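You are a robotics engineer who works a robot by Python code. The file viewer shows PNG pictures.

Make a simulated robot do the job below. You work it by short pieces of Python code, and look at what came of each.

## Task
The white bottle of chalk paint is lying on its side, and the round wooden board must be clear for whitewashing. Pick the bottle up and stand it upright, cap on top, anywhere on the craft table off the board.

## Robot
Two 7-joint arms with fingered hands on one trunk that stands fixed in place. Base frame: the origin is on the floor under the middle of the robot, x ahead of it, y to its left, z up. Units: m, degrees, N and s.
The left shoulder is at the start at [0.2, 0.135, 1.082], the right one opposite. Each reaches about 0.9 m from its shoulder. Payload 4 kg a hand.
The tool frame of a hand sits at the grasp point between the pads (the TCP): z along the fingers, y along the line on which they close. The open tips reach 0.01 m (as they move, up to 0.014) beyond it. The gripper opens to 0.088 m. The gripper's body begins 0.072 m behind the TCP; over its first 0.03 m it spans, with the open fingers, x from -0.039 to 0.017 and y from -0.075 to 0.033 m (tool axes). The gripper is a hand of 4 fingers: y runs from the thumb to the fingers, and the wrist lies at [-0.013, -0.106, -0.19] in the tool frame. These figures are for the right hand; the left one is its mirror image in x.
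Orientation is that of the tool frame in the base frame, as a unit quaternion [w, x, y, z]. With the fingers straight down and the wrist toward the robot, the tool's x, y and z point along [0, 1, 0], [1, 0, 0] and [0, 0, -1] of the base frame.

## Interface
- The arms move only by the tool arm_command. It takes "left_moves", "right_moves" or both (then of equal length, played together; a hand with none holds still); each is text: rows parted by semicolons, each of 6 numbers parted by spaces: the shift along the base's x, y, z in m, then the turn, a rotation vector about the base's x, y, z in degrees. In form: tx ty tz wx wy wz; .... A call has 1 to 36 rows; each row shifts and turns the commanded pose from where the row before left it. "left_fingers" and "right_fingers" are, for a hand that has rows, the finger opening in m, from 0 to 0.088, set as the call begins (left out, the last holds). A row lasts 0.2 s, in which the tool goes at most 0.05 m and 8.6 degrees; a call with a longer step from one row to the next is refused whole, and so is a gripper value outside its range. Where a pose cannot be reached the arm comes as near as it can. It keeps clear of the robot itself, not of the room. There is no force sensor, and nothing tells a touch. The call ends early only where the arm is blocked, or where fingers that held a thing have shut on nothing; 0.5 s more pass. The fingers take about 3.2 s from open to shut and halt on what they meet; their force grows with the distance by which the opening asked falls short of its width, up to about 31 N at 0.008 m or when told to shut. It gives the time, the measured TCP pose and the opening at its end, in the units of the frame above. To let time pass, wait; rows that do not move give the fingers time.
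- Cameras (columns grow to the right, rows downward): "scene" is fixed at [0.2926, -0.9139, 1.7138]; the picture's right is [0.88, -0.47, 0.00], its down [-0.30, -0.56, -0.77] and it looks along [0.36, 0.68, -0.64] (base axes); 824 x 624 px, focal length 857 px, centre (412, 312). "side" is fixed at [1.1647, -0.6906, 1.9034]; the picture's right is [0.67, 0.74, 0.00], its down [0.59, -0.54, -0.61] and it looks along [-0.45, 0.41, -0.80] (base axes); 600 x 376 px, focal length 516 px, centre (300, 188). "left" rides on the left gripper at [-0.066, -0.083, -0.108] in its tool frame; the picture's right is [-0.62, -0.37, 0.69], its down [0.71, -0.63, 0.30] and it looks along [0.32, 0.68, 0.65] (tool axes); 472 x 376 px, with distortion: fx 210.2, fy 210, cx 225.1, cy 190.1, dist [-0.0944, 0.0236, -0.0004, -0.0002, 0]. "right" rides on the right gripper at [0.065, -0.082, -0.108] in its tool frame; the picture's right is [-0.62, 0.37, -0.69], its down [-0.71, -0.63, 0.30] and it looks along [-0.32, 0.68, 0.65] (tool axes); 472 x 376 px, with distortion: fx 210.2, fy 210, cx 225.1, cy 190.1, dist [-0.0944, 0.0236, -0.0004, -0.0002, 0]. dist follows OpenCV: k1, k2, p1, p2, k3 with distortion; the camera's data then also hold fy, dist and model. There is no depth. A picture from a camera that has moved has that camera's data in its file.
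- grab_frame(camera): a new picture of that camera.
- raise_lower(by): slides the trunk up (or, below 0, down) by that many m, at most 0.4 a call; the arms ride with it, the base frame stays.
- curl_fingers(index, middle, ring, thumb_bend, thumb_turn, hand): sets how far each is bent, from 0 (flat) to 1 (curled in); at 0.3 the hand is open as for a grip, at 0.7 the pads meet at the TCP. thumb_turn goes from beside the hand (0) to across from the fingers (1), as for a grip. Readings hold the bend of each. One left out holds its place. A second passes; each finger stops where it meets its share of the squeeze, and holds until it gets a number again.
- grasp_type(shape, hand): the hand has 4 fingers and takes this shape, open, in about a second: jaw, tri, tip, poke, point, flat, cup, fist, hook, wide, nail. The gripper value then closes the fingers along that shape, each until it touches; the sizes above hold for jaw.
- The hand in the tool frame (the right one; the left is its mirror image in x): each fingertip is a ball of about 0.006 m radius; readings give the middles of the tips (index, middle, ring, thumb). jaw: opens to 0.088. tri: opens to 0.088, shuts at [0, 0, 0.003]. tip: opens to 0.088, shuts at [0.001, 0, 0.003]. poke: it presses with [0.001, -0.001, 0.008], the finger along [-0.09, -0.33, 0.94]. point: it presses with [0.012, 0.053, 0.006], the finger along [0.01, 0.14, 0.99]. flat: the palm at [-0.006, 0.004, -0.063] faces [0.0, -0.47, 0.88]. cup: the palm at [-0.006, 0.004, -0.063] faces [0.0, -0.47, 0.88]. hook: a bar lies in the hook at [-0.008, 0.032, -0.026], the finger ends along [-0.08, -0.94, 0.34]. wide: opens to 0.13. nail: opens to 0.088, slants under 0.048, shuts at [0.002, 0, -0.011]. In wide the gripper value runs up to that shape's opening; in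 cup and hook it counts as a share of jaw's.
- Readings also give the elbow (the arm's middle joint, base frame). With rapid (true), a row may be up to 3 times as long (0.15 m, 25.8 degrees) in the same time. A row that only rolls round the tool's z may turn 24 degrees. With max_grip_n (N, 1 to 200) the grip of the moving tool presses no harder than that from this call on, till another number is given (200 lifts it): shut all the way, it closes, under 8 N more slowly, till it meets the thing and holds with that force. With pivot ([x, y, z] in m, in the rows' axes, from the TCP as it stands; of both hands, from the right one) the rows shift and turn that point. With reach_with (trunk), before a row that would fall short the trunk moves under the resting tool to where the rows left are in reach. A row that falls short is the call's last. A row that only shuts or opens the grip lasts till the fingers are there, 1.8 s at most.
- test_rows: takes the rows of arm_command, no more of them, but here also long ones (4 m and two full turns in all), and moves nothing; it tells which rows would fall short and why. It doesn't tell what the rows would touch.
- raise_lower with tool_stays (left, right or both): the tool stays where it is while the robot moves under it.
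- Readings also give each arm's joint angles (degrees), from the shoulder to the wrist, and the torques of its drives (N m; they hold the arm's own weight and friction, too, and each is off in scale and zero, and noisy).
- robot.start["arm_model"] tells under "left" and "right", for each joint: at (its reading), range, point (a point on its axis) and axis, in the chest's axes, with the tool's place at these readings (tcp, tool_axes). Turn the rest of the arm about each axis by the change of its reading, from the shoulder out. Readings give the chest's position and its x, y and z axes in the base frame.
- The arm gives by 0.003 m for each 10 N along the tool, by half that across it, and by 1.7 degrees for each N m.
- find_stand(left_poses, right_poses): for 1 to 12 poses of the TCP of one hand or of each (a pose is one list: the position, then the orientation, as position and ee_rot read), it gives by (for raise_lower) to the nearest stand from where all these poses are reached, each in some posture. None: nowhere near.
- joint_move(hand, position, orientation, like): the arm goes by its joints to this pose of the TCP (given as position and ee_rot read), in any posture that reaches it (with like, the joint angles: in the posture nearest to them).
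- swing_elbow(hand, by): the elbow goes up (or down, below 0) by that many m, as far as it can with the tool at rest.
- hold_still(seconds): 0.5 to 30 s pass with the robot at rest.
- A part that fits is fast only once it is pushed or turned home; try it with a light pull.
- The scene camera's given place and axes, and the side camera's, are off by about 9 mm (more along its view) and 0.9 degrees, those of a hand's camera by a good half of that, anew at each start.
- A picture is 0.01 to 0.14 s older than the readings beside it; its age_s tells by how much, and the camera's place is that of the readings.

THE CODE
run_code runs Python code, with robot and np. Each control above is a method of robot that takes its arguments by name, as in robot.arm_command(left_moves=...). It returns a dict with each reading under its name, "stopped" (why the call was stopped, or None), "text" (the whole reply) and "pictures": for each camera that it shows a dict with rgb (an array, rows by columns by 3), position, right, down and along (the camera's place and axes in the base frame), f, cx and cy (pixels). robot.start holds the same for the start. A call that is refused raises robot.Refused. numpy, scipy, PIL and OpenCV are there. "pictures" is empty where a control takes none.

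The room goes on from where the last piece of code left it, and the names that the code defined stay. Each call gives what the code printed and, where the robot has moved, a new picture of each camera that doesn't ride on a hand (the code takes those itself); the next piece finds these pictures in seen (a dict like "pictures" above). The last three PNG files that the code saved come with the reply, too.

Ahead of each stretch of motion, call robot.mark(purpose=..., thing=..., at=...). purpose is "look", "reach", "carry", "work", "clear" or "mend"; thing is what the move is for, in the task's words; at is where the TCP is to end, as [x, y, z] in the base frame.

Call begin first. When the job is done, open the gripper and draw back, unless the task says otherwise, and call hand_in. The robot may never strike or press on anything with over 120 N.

Request:
begin()

```text
The code runs in /workdir/runs/start0.
time_s: 0.0
left_position: [0.4824, 0.0783, 1.1008]
left_ee_rot: [0.0, 0.707, 0.707, 0.0]
left_opening: 0.0876
left_shape: jaw
left_bend: [0.3, 0.3, 0.3, 0.3, 0.97]
left_fingertips: [[-0.005, 0.049, 0.0013], [0.0087, 0.0501, 0.0026], [0.0236, 0.0496, 0.0007], [0.0004, -0.0502, 0.0011]]
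left_joint angles: [5.1, -24.6, 13.6, 145.3, 0.3, 22.1, 8.9]
left_joint torques: [0.13, -0.34, -0.21, -5.84, 0.09, -0.49, -0.06]
left_elbow: [0.0844, 0.1159, 1.4248]
right_position: [0.4584, -0.3515, 1.061]
right_ee_rot: [0.0, 0.708, 0.706, -0.001]
right_opening: 0.0878
right_shape: jaw
right_bend: [0.3, 0.3, 0.3, 0.3, 0.97]
right_fingertips: [[0.0049, 0.0486, 0.0021], [-0.0091, 0.05, 0.0029], [-0.0233, 0.0503, -0.0005], [-0.0005, -0.0494, 0.001]]
right_joint angles: [41.4, -3.4, -14.1, 136.5, 53.9, 36.8, -97.3]
right_joint torques: [0.66, -6.04, 0.36, -4.92, 0.26, 0.16, 0.01]
right_elbow: [0.2064, -0.1544, 1.4422]
trunk travel left (down, up): [-0.537, 0.233]
chest position: [0.2017, 0.0001, 1.0807]
chest axes: [[1.0, -0.0002, -0.0009], [0.0002, 1.0, 0.0002], [0.0009, -0.0002, 1.0]]
at 0 s; pictures: scene, side
```

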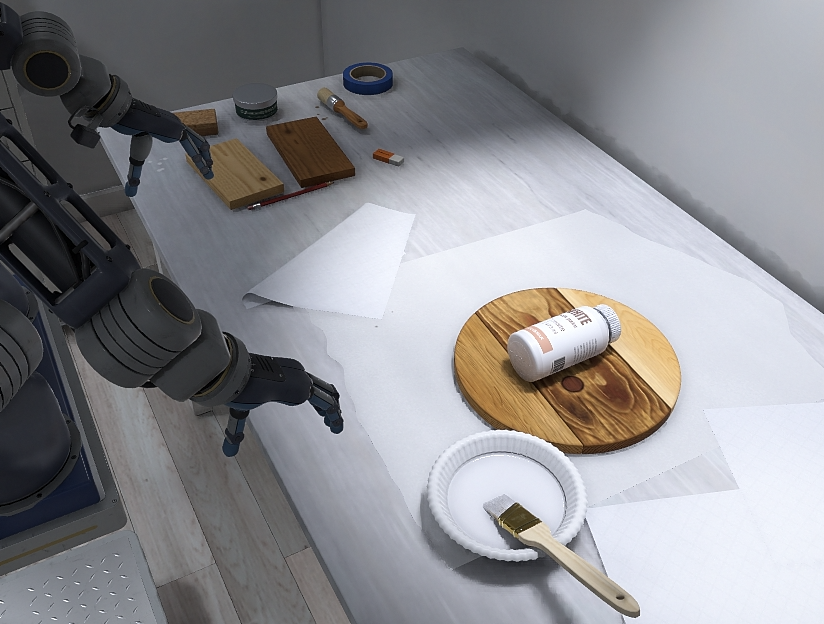

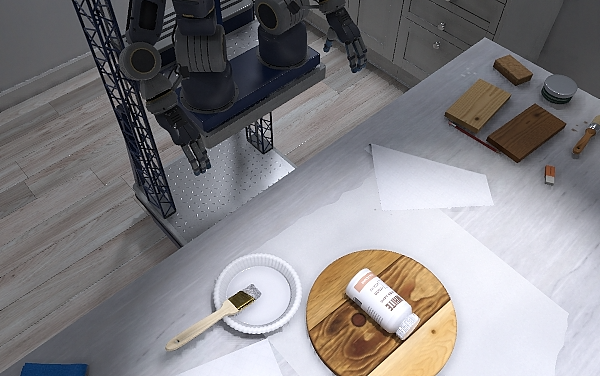

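```python
from PIL import Image
import cv2, json
print(robot.start.keys())
P=robot.start['pictures']
for k,v in P.items():
    print(k,{a:(b if a!='rgb' else b.shape) for a,b in v.items()})
print(json.dumps(robot.start['arm_model']) if not isinstance(robot.start['arm_model'],str) else robot.start['arm_model'])
def crop(img,box,s,name):
    im=Image.fromarray(img).crop(box); im=im.resize((im.width*s,im.height*s),Image.BICUBIC); im.save(name)
crop(P['scene']['rgb'],(440,270,700,470),4,'a.png')
crop(P['side']['rgb'],(290,230,470,376),6,'b.png')
```

```text
dict_keys(['stopped', 'text', 'time_s', 'left_position', 'left_ee_rot', 'left_opening', 'left_shape', 'left_bend', 'left_fingertips', 'left_joint angles', 'left_joint torques', 'left_elbow', 'right_position', 'right_ee_rot', 'right_opening', 'right_shape', 'right_bend', 'right_fingertips', 'right_joint angles', 'right_joint torques', 'right_elbow', 'trunk travel left (down, up)', 'chest position', 'chest axes', 'pictures', 'arm_model'])
scene {'position': array([ 0.2926, -0.9139,  1.7138]), 'right': array([ 0.8813, -0.4725,  0.    ]), 'down': array([-0.3026, -0.5644, -0.768 ]), 'along': array([ 0.3629,  0.6769, -0.6404]), 'f': 857.2, 'cx': 412.0, 'cy': 312.0, 'age_s': 0.077, 'rgb': (624, 824, 3)}
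right {'position': array([ 0.3793, -0.2847,  1.1683]), 'right': array([ 0.3704, -0.6203,  0.6914]), 'down': array([-0.6301, -0.7148, -0.3038]), 'along': array([ 0.6825, -0.3231, -0.6555]), 'f': 210.2, 'cx': 225.1, 'cy': 190.1, 'fy': 210.0, 'dist': array([-0.0944,  0.0236, -0.0004, -0.0002,  0.    ]), 'model': 'radial', 'age_s': 0.046, 'rgb': (376, 472, 3)}
left {'position': array([0.3996, 0.013 , 1.2075]), 'right': array([-0.3693, -0.6196, -0.6926]), 'down': array([-0.6296,  0.715 , -0.3039]), 'along': array([ 0.6835,  0.3239, -0.6541]), 'f': 210.2, 'cx': 225.1, 'cy': 190.1, 'fy': 210.0, 'dist': array([-0.0944,  0.0236, -0.0004, -0.0002,  0.    ]), 'model': 'radial', 'age_s': 0.029, 'rgb': (376, 472, 3)}
side {'position': array([ 1.1647, -0.6906,  1.9034]), 'right': array([0.6729, 0.7397, 0.    ]), 'down': array([ 0.5883, -0.5351, -0.6063]), 'along': array([-0.4485,  0.408 , -0.7953]), 'f': 516.5, 'cx': 300.0, 'cy': 188.0, 'age_s': 0.066, 'rgb': (376, 600, 3)}
{"left": {"at": [5.09, -24.63, 13.58, 145.29, 0.33, 22.08, 8.88], "range": [[-124.0, 124.0], [-84.0, 118.0], [-147.0, 147.0], [2.0, 147.0], [-164.0, 164.0], [-115.0, 115.0], [-172.0, 172.0]], "point": [[-0.0008, 0.1352, -0.1496], [-0.001, 0.1352, 0.0004], [-0.0459, 0.1312, 0.0987], [-0.1175, 0.1162, 0.3429], [-0.0115, 0.1047, 0.3217], [0.1743, 0.092, 0.2096], [0.2164, 0.092, 0.1537]], "axis": [[-0.0009, 0.0002, 1.0], [-0.0887, 0.9961, -0.0002], [0.4159, 0.0368, -0.9087], [0.1263, 0.9872, 0.0978], [-0.8547, 0.0583, 0.5159], [0.1234, 0.988, 0.0928], [-0.6025, 0.0003, 0.7981]], "slides": [false, false, false, false, false, false, false], "tcp": [0.2803, 0.0794, 0.0199], "tool_axes": [[0.0002, 1.0, -0.0002], [1.0, -0.0002, 0.0008], [0.0008, -0.0002, -1.0]]}, "right": {"at": [41.4, -3.35, -14.15, 136.54, 53.89, 36.8, -97.31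], "range": [[-124.0, 124.0], [-84.0, 118.0], [-147.0, 147.0], [2.0, 147.0], [-164.0, 164.0], [-115.0, 115.0], [-172.0, 172.0]], "point": [[-0.0008, -0.1348, -0.1495], [-0.001, -0.1348, 0.0005], [-0.0058, -0.1306, 0.1084], [0.0038, -0.1513, 0.3624], [0.0608, -0.2333, 0.3193], [0.1522, -0.3625, 0.1703], [0.1944, -0.3625, 0.1144]], "axis": [[0.0009, -0.0002, -1.0], [0.6614, 0.7501, 0.0005], [-0.0448, 0.0388, 0.9982], [0.8243, 0.5659, 0.0149], [0.4206, -0.5946, -0.6852], [0.7919, -0.1279, 0.5972], [0.602, -0.0008, -0.7985]], "slides": [false, false, false, false, false, false, false], "tcp": [0.2582, -0.35, -0.0194], "tool_axes": [[0.001, 1.0, -0.0002], [1.0, -0.001, 0.0003], [0.0003, -0.0002, -1.0]]}}
at 0 s; pictures: a.png, b.png
```

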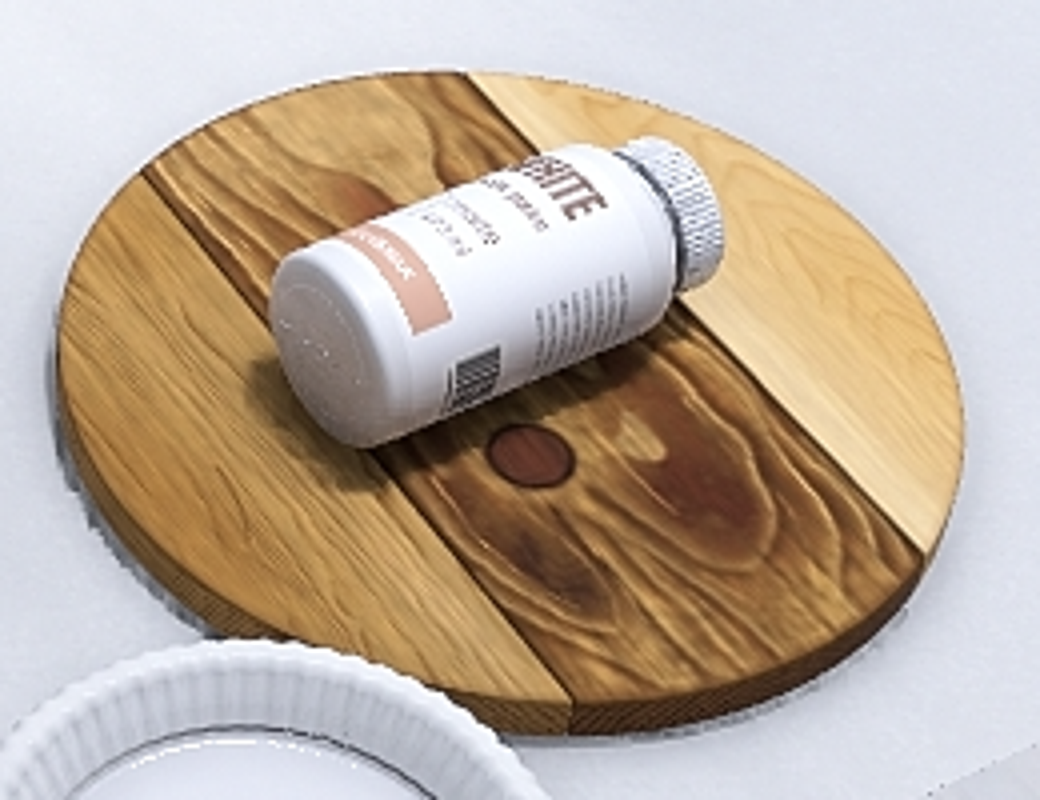

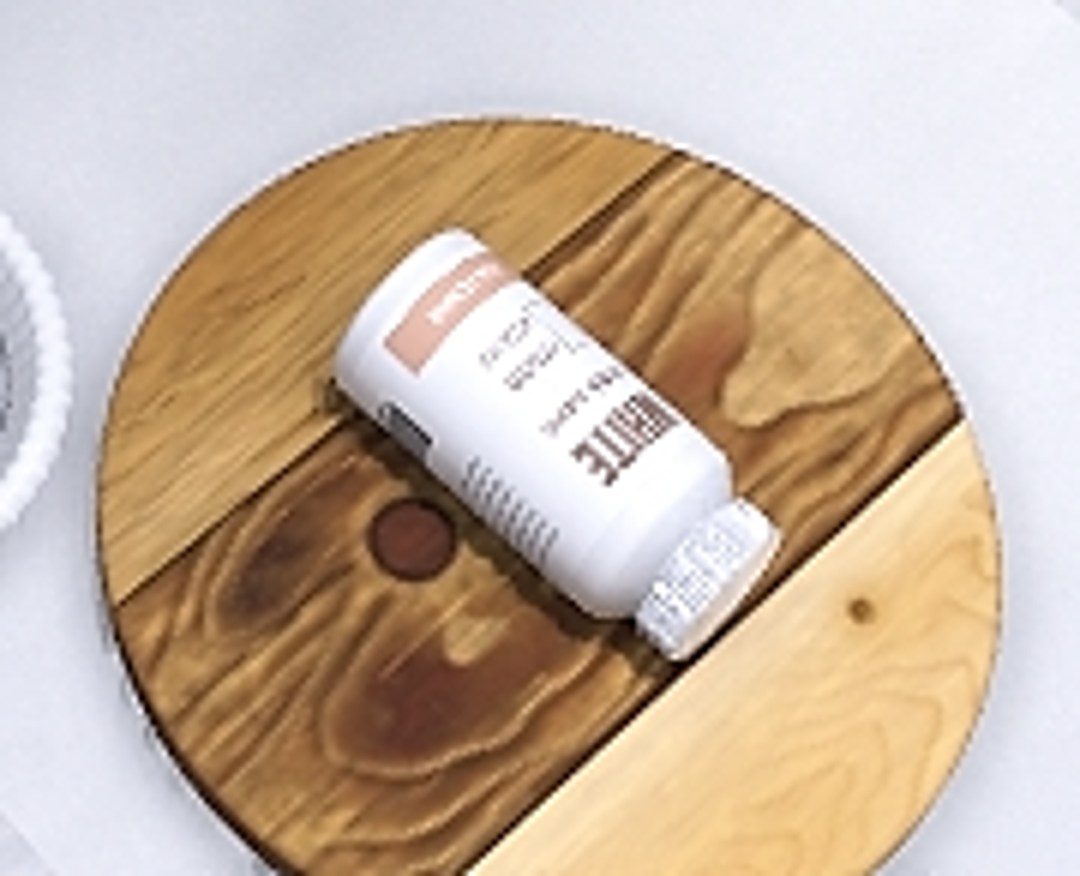

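```python
def ray(c,uv):
    if 'dist' in c:
        K=np.array([[c['f'],0,c['cx']],[0,c['fy'],c['cy']],[0,0,1]])
        x,y=cv2.undistortPoints(np.array([[uv]],float),K,np.array(c['dist']))[0,0]
    else:
        x=(uv[0]-c['cx'])/c['f']; y=(uv[1]-c['cy'])/c['f']
    d=x*np.array(c['right'])+y*np.array(c['down'])+np.array(c['along'])
    return np.array(c['position']),d/np.linalg.norm(d)
def tri(*obs):
    A=np.zeros((3,3));b=np.zeros(3);R=[ray(c,uv) for c,uv in obs]
    for o,d in R:
        M=np.eye(3)-np.outer(d,d);A+=M;b+=M@o
    p=np.linalg.solve(A,b)
    return p,[float(np.linalg.norm(np.cross(p-o,d))) for o,d in R]
def proj(c,p):
    q=np.array(p)-c['position']; x=q@c['right']/(q@c['along']); y=q@c['down']/(q@c['along'])
    if 'dist' in c:
        k1,k2,p1,p2,k3=c['dist']; r2=x*x+y*y; k=1+k1*r2+k2*r2*r2
        x,y=x*k+2*p1*x*y+p2*(r2+2*x*x), y*k+p1*(r2+2*y*y)+2*p2*x*y
        return np.array([c['f']*x+c['cx'],c['fy']*y+c['cy']])
    return np.array([c['f']*x+c['cx'],c['f']*y+c['cy']])
def onz(c,uv,z):
    o,d=ray(c,uv); return o+d*(z-o[2])/d[2]
S,D=P['scene'],P['side']
a=lambda u,v:(440+u/4,270+v/4)
b=lambda u,v:(290+u/6,230+v/6)
np.set_printoptions(precision=4,suppress=True)
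pairs={'knot':(a(531,455),b(412,540)),'seam1 far':(a(145,170),b(682,155)),'seam1 near':(a(572,703),b(118,605)),'seam2 far':(a(465,73),b(962,415)),
'paper a':((243,298),(370,144)),'paper b':((367,202),(486,175)),'paper c':((416,214),(494,205)),'paper d':((382,319),(381,210)),
'eraser':((388,155),(550,173)),'tin':((256,93),(561,85)),'brush end':((633,612),(168,348)),
'base':(a(322,350),b(392,300)),'cap':(a(680,208),b(730,590))}
for k,(u,v) in pairs.items(): print(k,*tri((S,u),(D,v)))
Image.fromarray(P['right']['rgb']).resize((944,752),Image.BICUBIC).save('a.png')
Image.fromarray(P['left']['rgb']).resize((944,752),Image.BICUBIC).save('b.png')
crop(S['rgb'],(0,0,420,480),2,'c.png')
```

```text
knot [ 0.9097 -0.276   0.851 ] [0.02126143149656269, 0.021261431496562767]
seam1 far [ 0.8693 -0.082   0.8524] [0.023137774527931358, 0.023137774527931376]
seam1 near [ 0.856  -0.3708  0.846 ] [0.019594740274268108, 0.019594740274268045]
seam2 far [ 1.0125 -0.0915  0.8547] [0.022109418148689487, 0.02210941814868936]
paper a [0.5655 0.1274 0.8443] [0.025639404653205182, 0.025639404653205085]
paper b [0.8528 0.266  0.8571] [0.027551319739482688, 0.027551319739482466]
paper c [0.9221 0.209  0.8443] [0.026336335523397383, 0.02633633552339736]
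paper d [ 0.7392 -0.0162  0.8409] [0.02388849324249991, 0.023888493242499982]
eraser [0.9625 0.3978 0.8573] [0.02818648724389045, 0.028186487243890397]
tin [0.8053 0.6909 0.8936] [0.03345792538445418, 0.03345792538445392]
brush end [ 0.7191 -0.6203  0.9205] [0.018296967788999495, 0.0182969677889994]
base [ 0.8489 -0.2286  0.8886] [0.02145244741541204, 0.02145244741541196]
cap [ 1.0058 -0.2255  0.8907] [0.01902287461059369, 0.01902287461059394]
at 0 s; pictures: a.png, b.png, c.png
```

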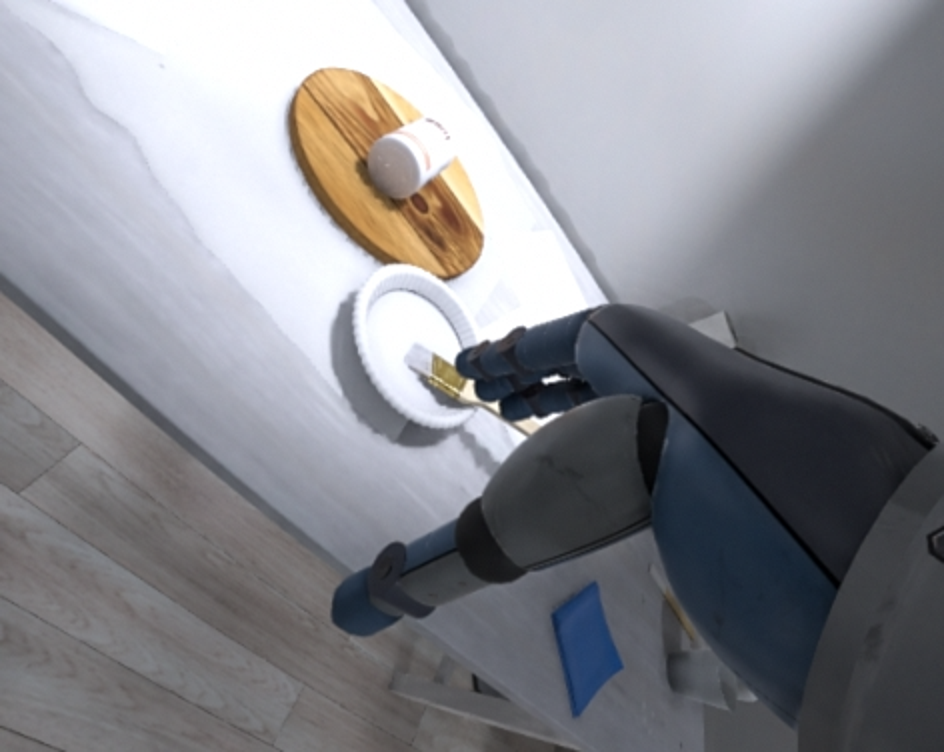

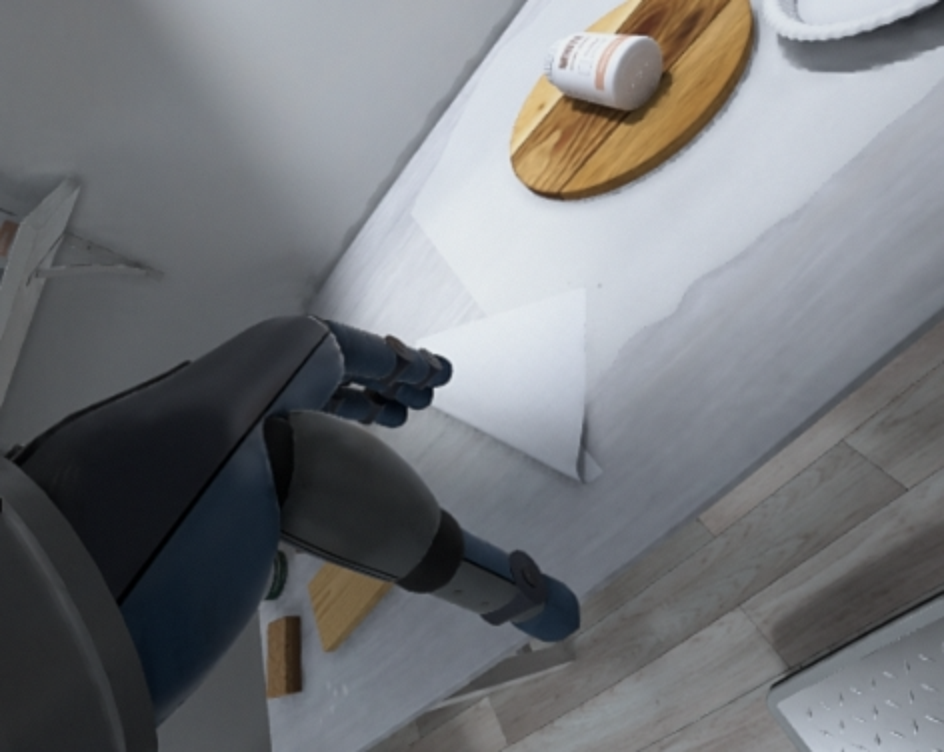

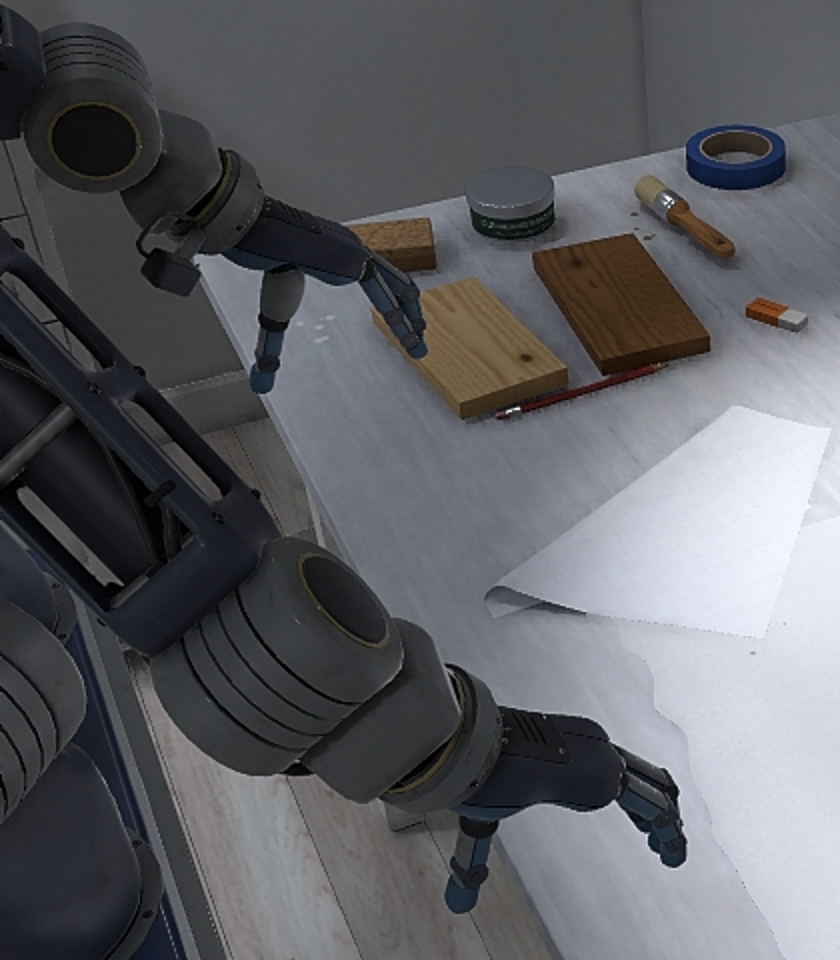

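```python
from scipy.spatial.transform import Rotation as Rot
from PIL import ImageDraw
def Rq(q): return Rot.from_quat([q[1],q[2],q[3],q[0]])
def qR(R):
    x,y,z,w=R.as_quat(); return [w,x,y,z]
st=robot.start
tips={h:np.array(st[h+'_position'])+Rq(st[h+'_ee_rot']).apply(np.array(st[h+'_fingertips'])) for h in('left','right')}
def gcrop(c,box,s,pts=(),gamma=1.0,step=10):
    img=(255*(c['rgb']/255.)**gamma).astype(np.uint8)
    im=Image.fromarray(img).crop(box); im=im.resize((im.width*s,im.height*s),Image.BICUBIC)
    d=ImageDraw.Draw(im)
    for x in range((box[0]//step+1)*step,box[2],step):
        d.line([((x-box[0])*s,0),((x-box[0])*s,6)],fill='yellow'); d.text(((x-box[0])*s+2,6),str(x),fill='red')
    for y in range((box[1]//step+1)*step,box[3],step):
        d.line([(0,(y-box[1])*s),(6,(y-box[1])*s)],fill='yellow'); d.text((8,(y-box[1])*s-4),str(y),fill='red')
    for u,v in pts:
        x,y=(u-box[0])*s,(v-box[1])*s; d.ellipse([x-2,y-2,x+2,y+2],outline='red',fill='red')
    return im
def sheet(ims,name,cols=2):
    w=max(i.width for i in ims);h=max(i.height for i in ims)
    o=Image.new('RGB',(w*cols,h*((len(ims)+cols-1)//cols)))
    for k,i in enumerate(ims): o.paste(i,(k%cols*w,k//cols*h))
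    o.save(name)
for n,c in(('S',S),('D',D)):
    for h in tips: print(n,h,[proj(c,p).round(1) for p in tips[h]])
sheet([gcrop(S,(210,380,360,480),7,[proj(S,p) for p in tips['right']],.6),gcrop(S,(100,120,250,220),7,[proj(S,p) for p in tips['left']],.6)],'a.png',1)
sheet([gcrop(D,(150,110,240,190),8,[proj(D,p) for p in tips['right']],.6),gcrop(D,(300,10,390,90),8,[proj(D,p) for p in tips['left']],.6)],'b.png',2)
sheet([gcrop(P['right'],(135,25,255,150),6),gcrop(P['left'],(245,0,385,110),6)],'c.png',2)
```

```text
S left [array([220.9, 194.3]), array([218.6, 190.2]), array([214.5, 183.9]), array([146.2, 211.5])]
S right [array([335.1, 426.8]), array([342.1, 435.9]), array([348. , 442.9]), array([245.9, 464.4])]
D left [array([358.1,  65.1]), array([362.3,  63.2]), array([366.5,  59.8]), array([330.7,  44.8])]
D right [array([212.2, 160.5]), array([207.3, 164.5]), array([201.7, 167. ]), array([183.9, 136.5])]
at 0 s; pictures: a.png, b.png, c.png
```

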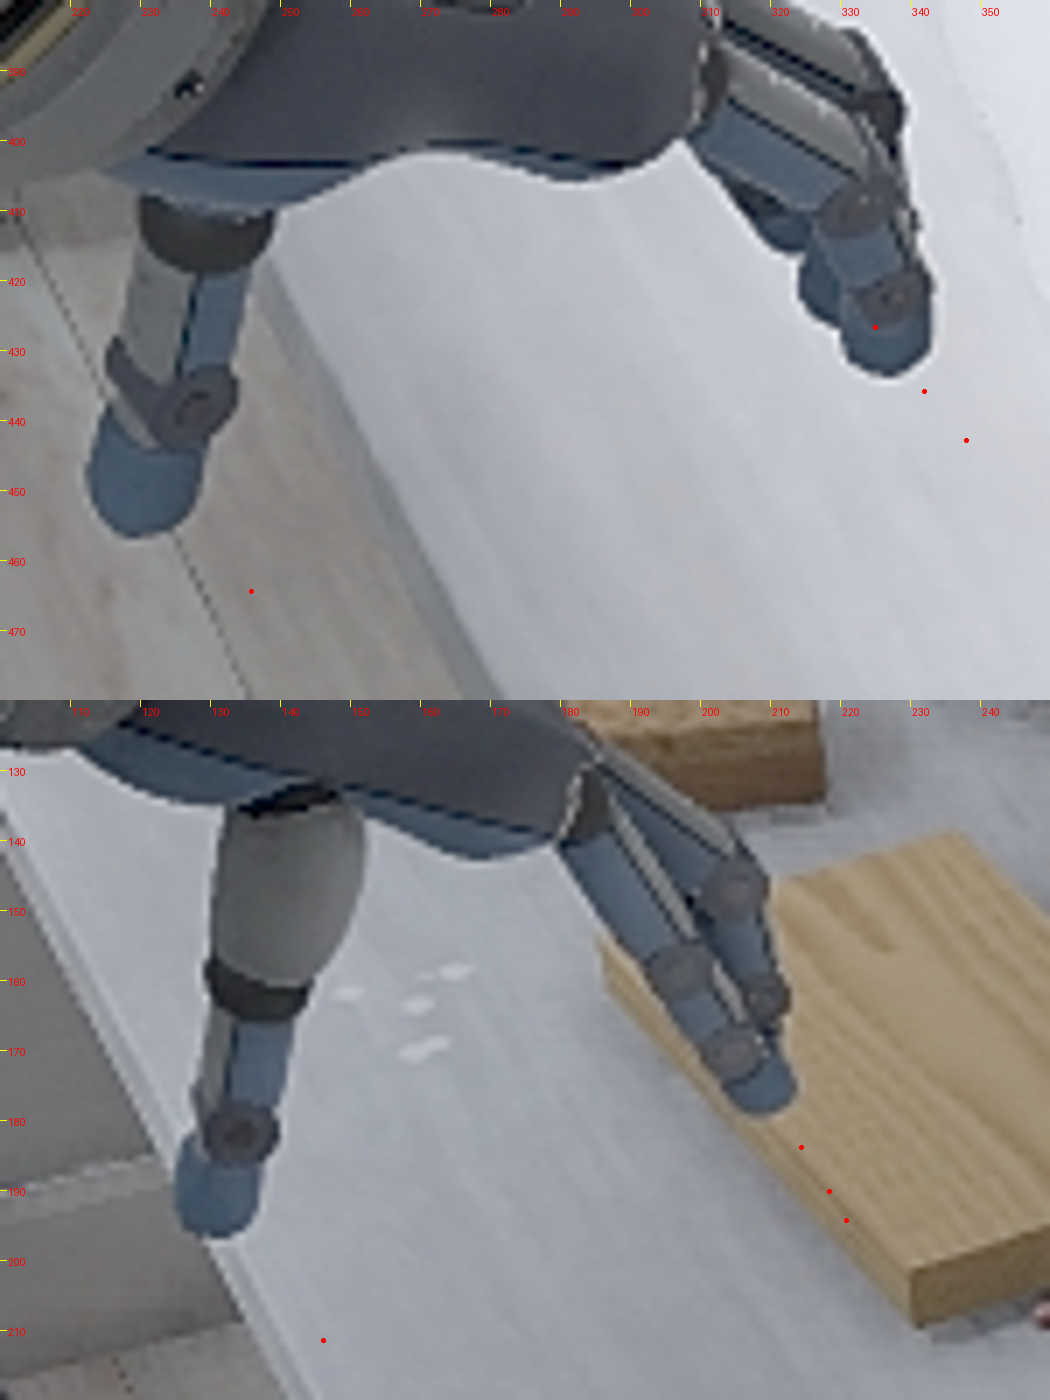

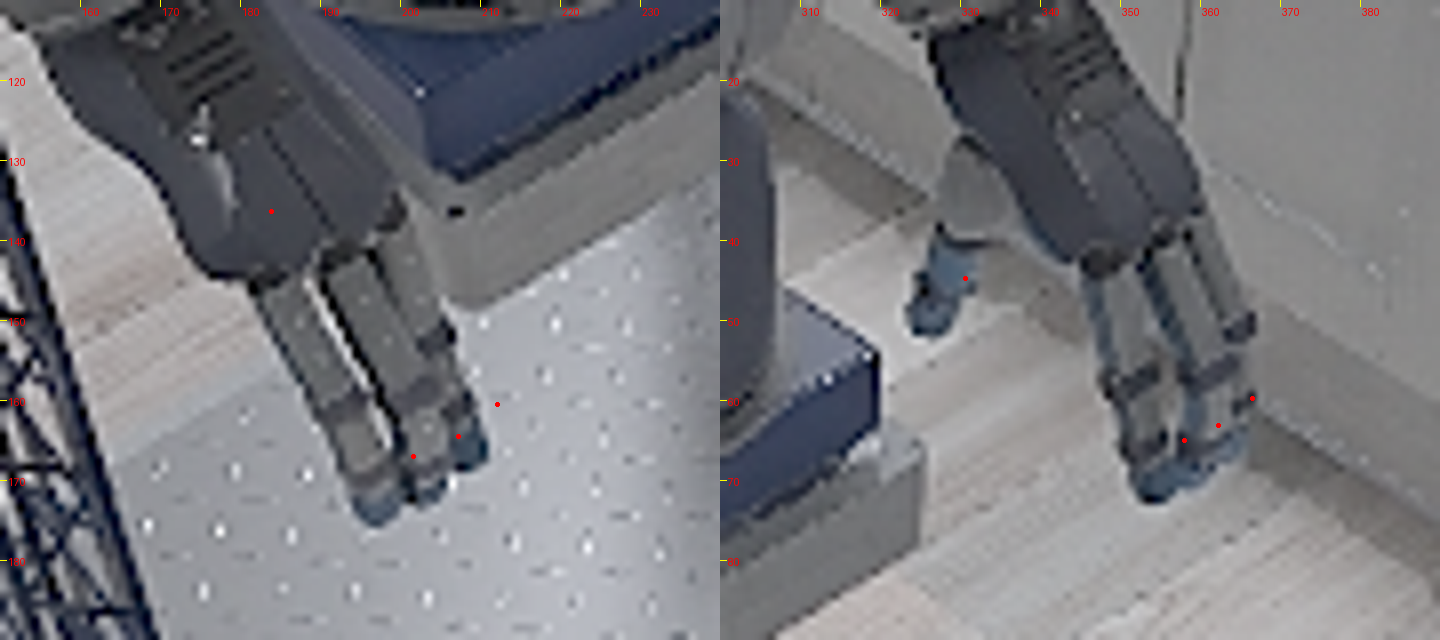

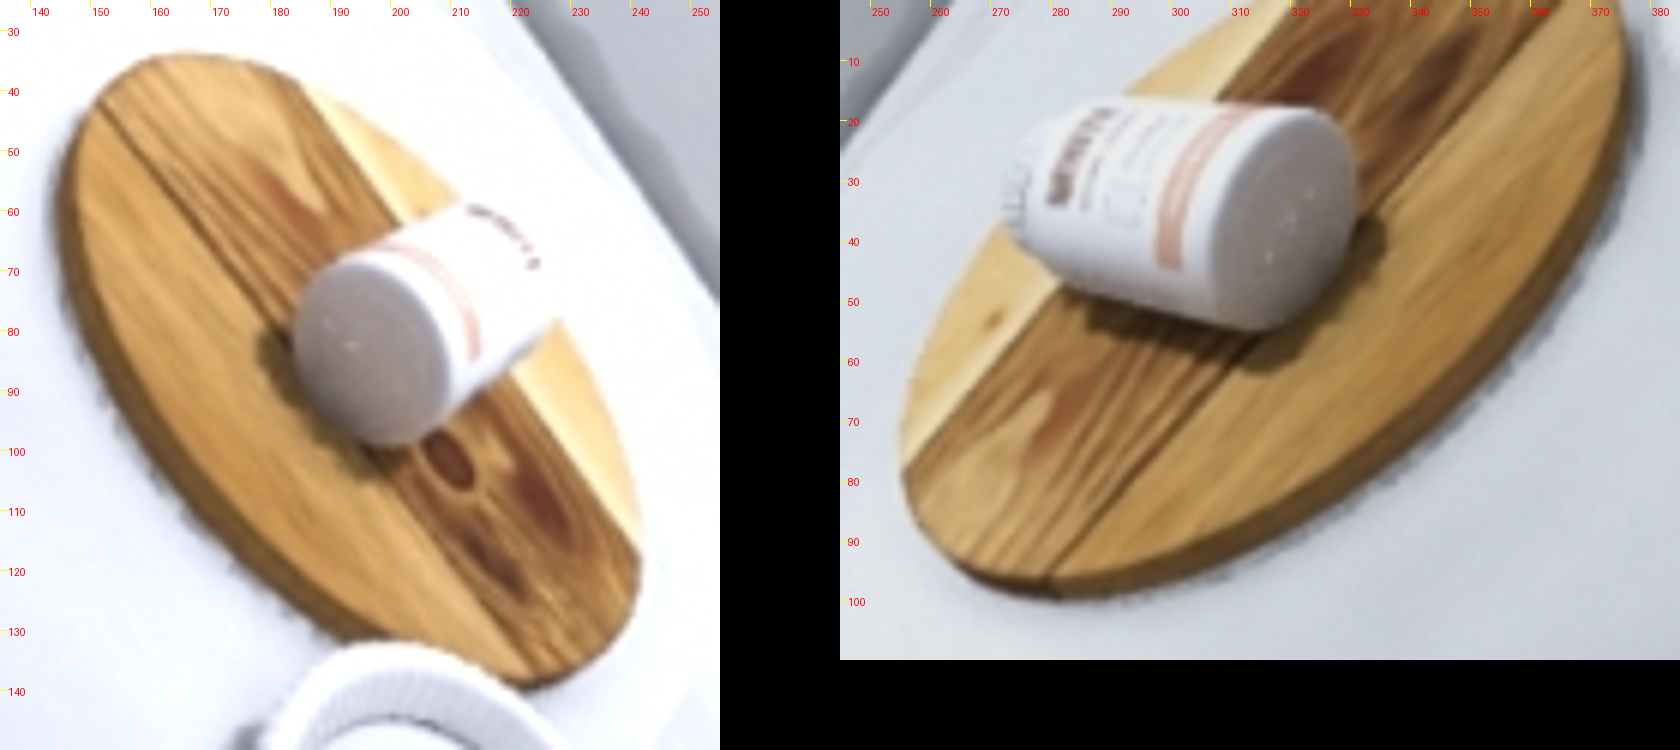

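```python
sheet([gcrop(S,(170,60,430,230),5,gamma=.7),gcrop(S,(230,190,430,340),5,gamma=1.5)],'a.png',1)
sheet([gcrop(D,(430,40,600,200),6,gamma=.7),gcrop(D,(350,130,510,240),6,gamma=1.5)],'b.png',1)
L,Rr=P['left'],P['right']
sheet([gcrop(L,(190,130,320,260),6,[proj(L,p) for p in tips['left']]),gcrop(L,(120,260,300,360),5,[proj(L,p) for p in tips['left']],.7),gcrop(Rr,(190,150,310,240),6,[proj(Rr,p) for p in tips['right']],.7),gcrop(Rr,(140,250,260,340),6,[proj(Rr,p) for p in tips['right']],.7)],'c.png',2)
```

```text
at 0 s; pictures: a.png, b.png, c.png
```

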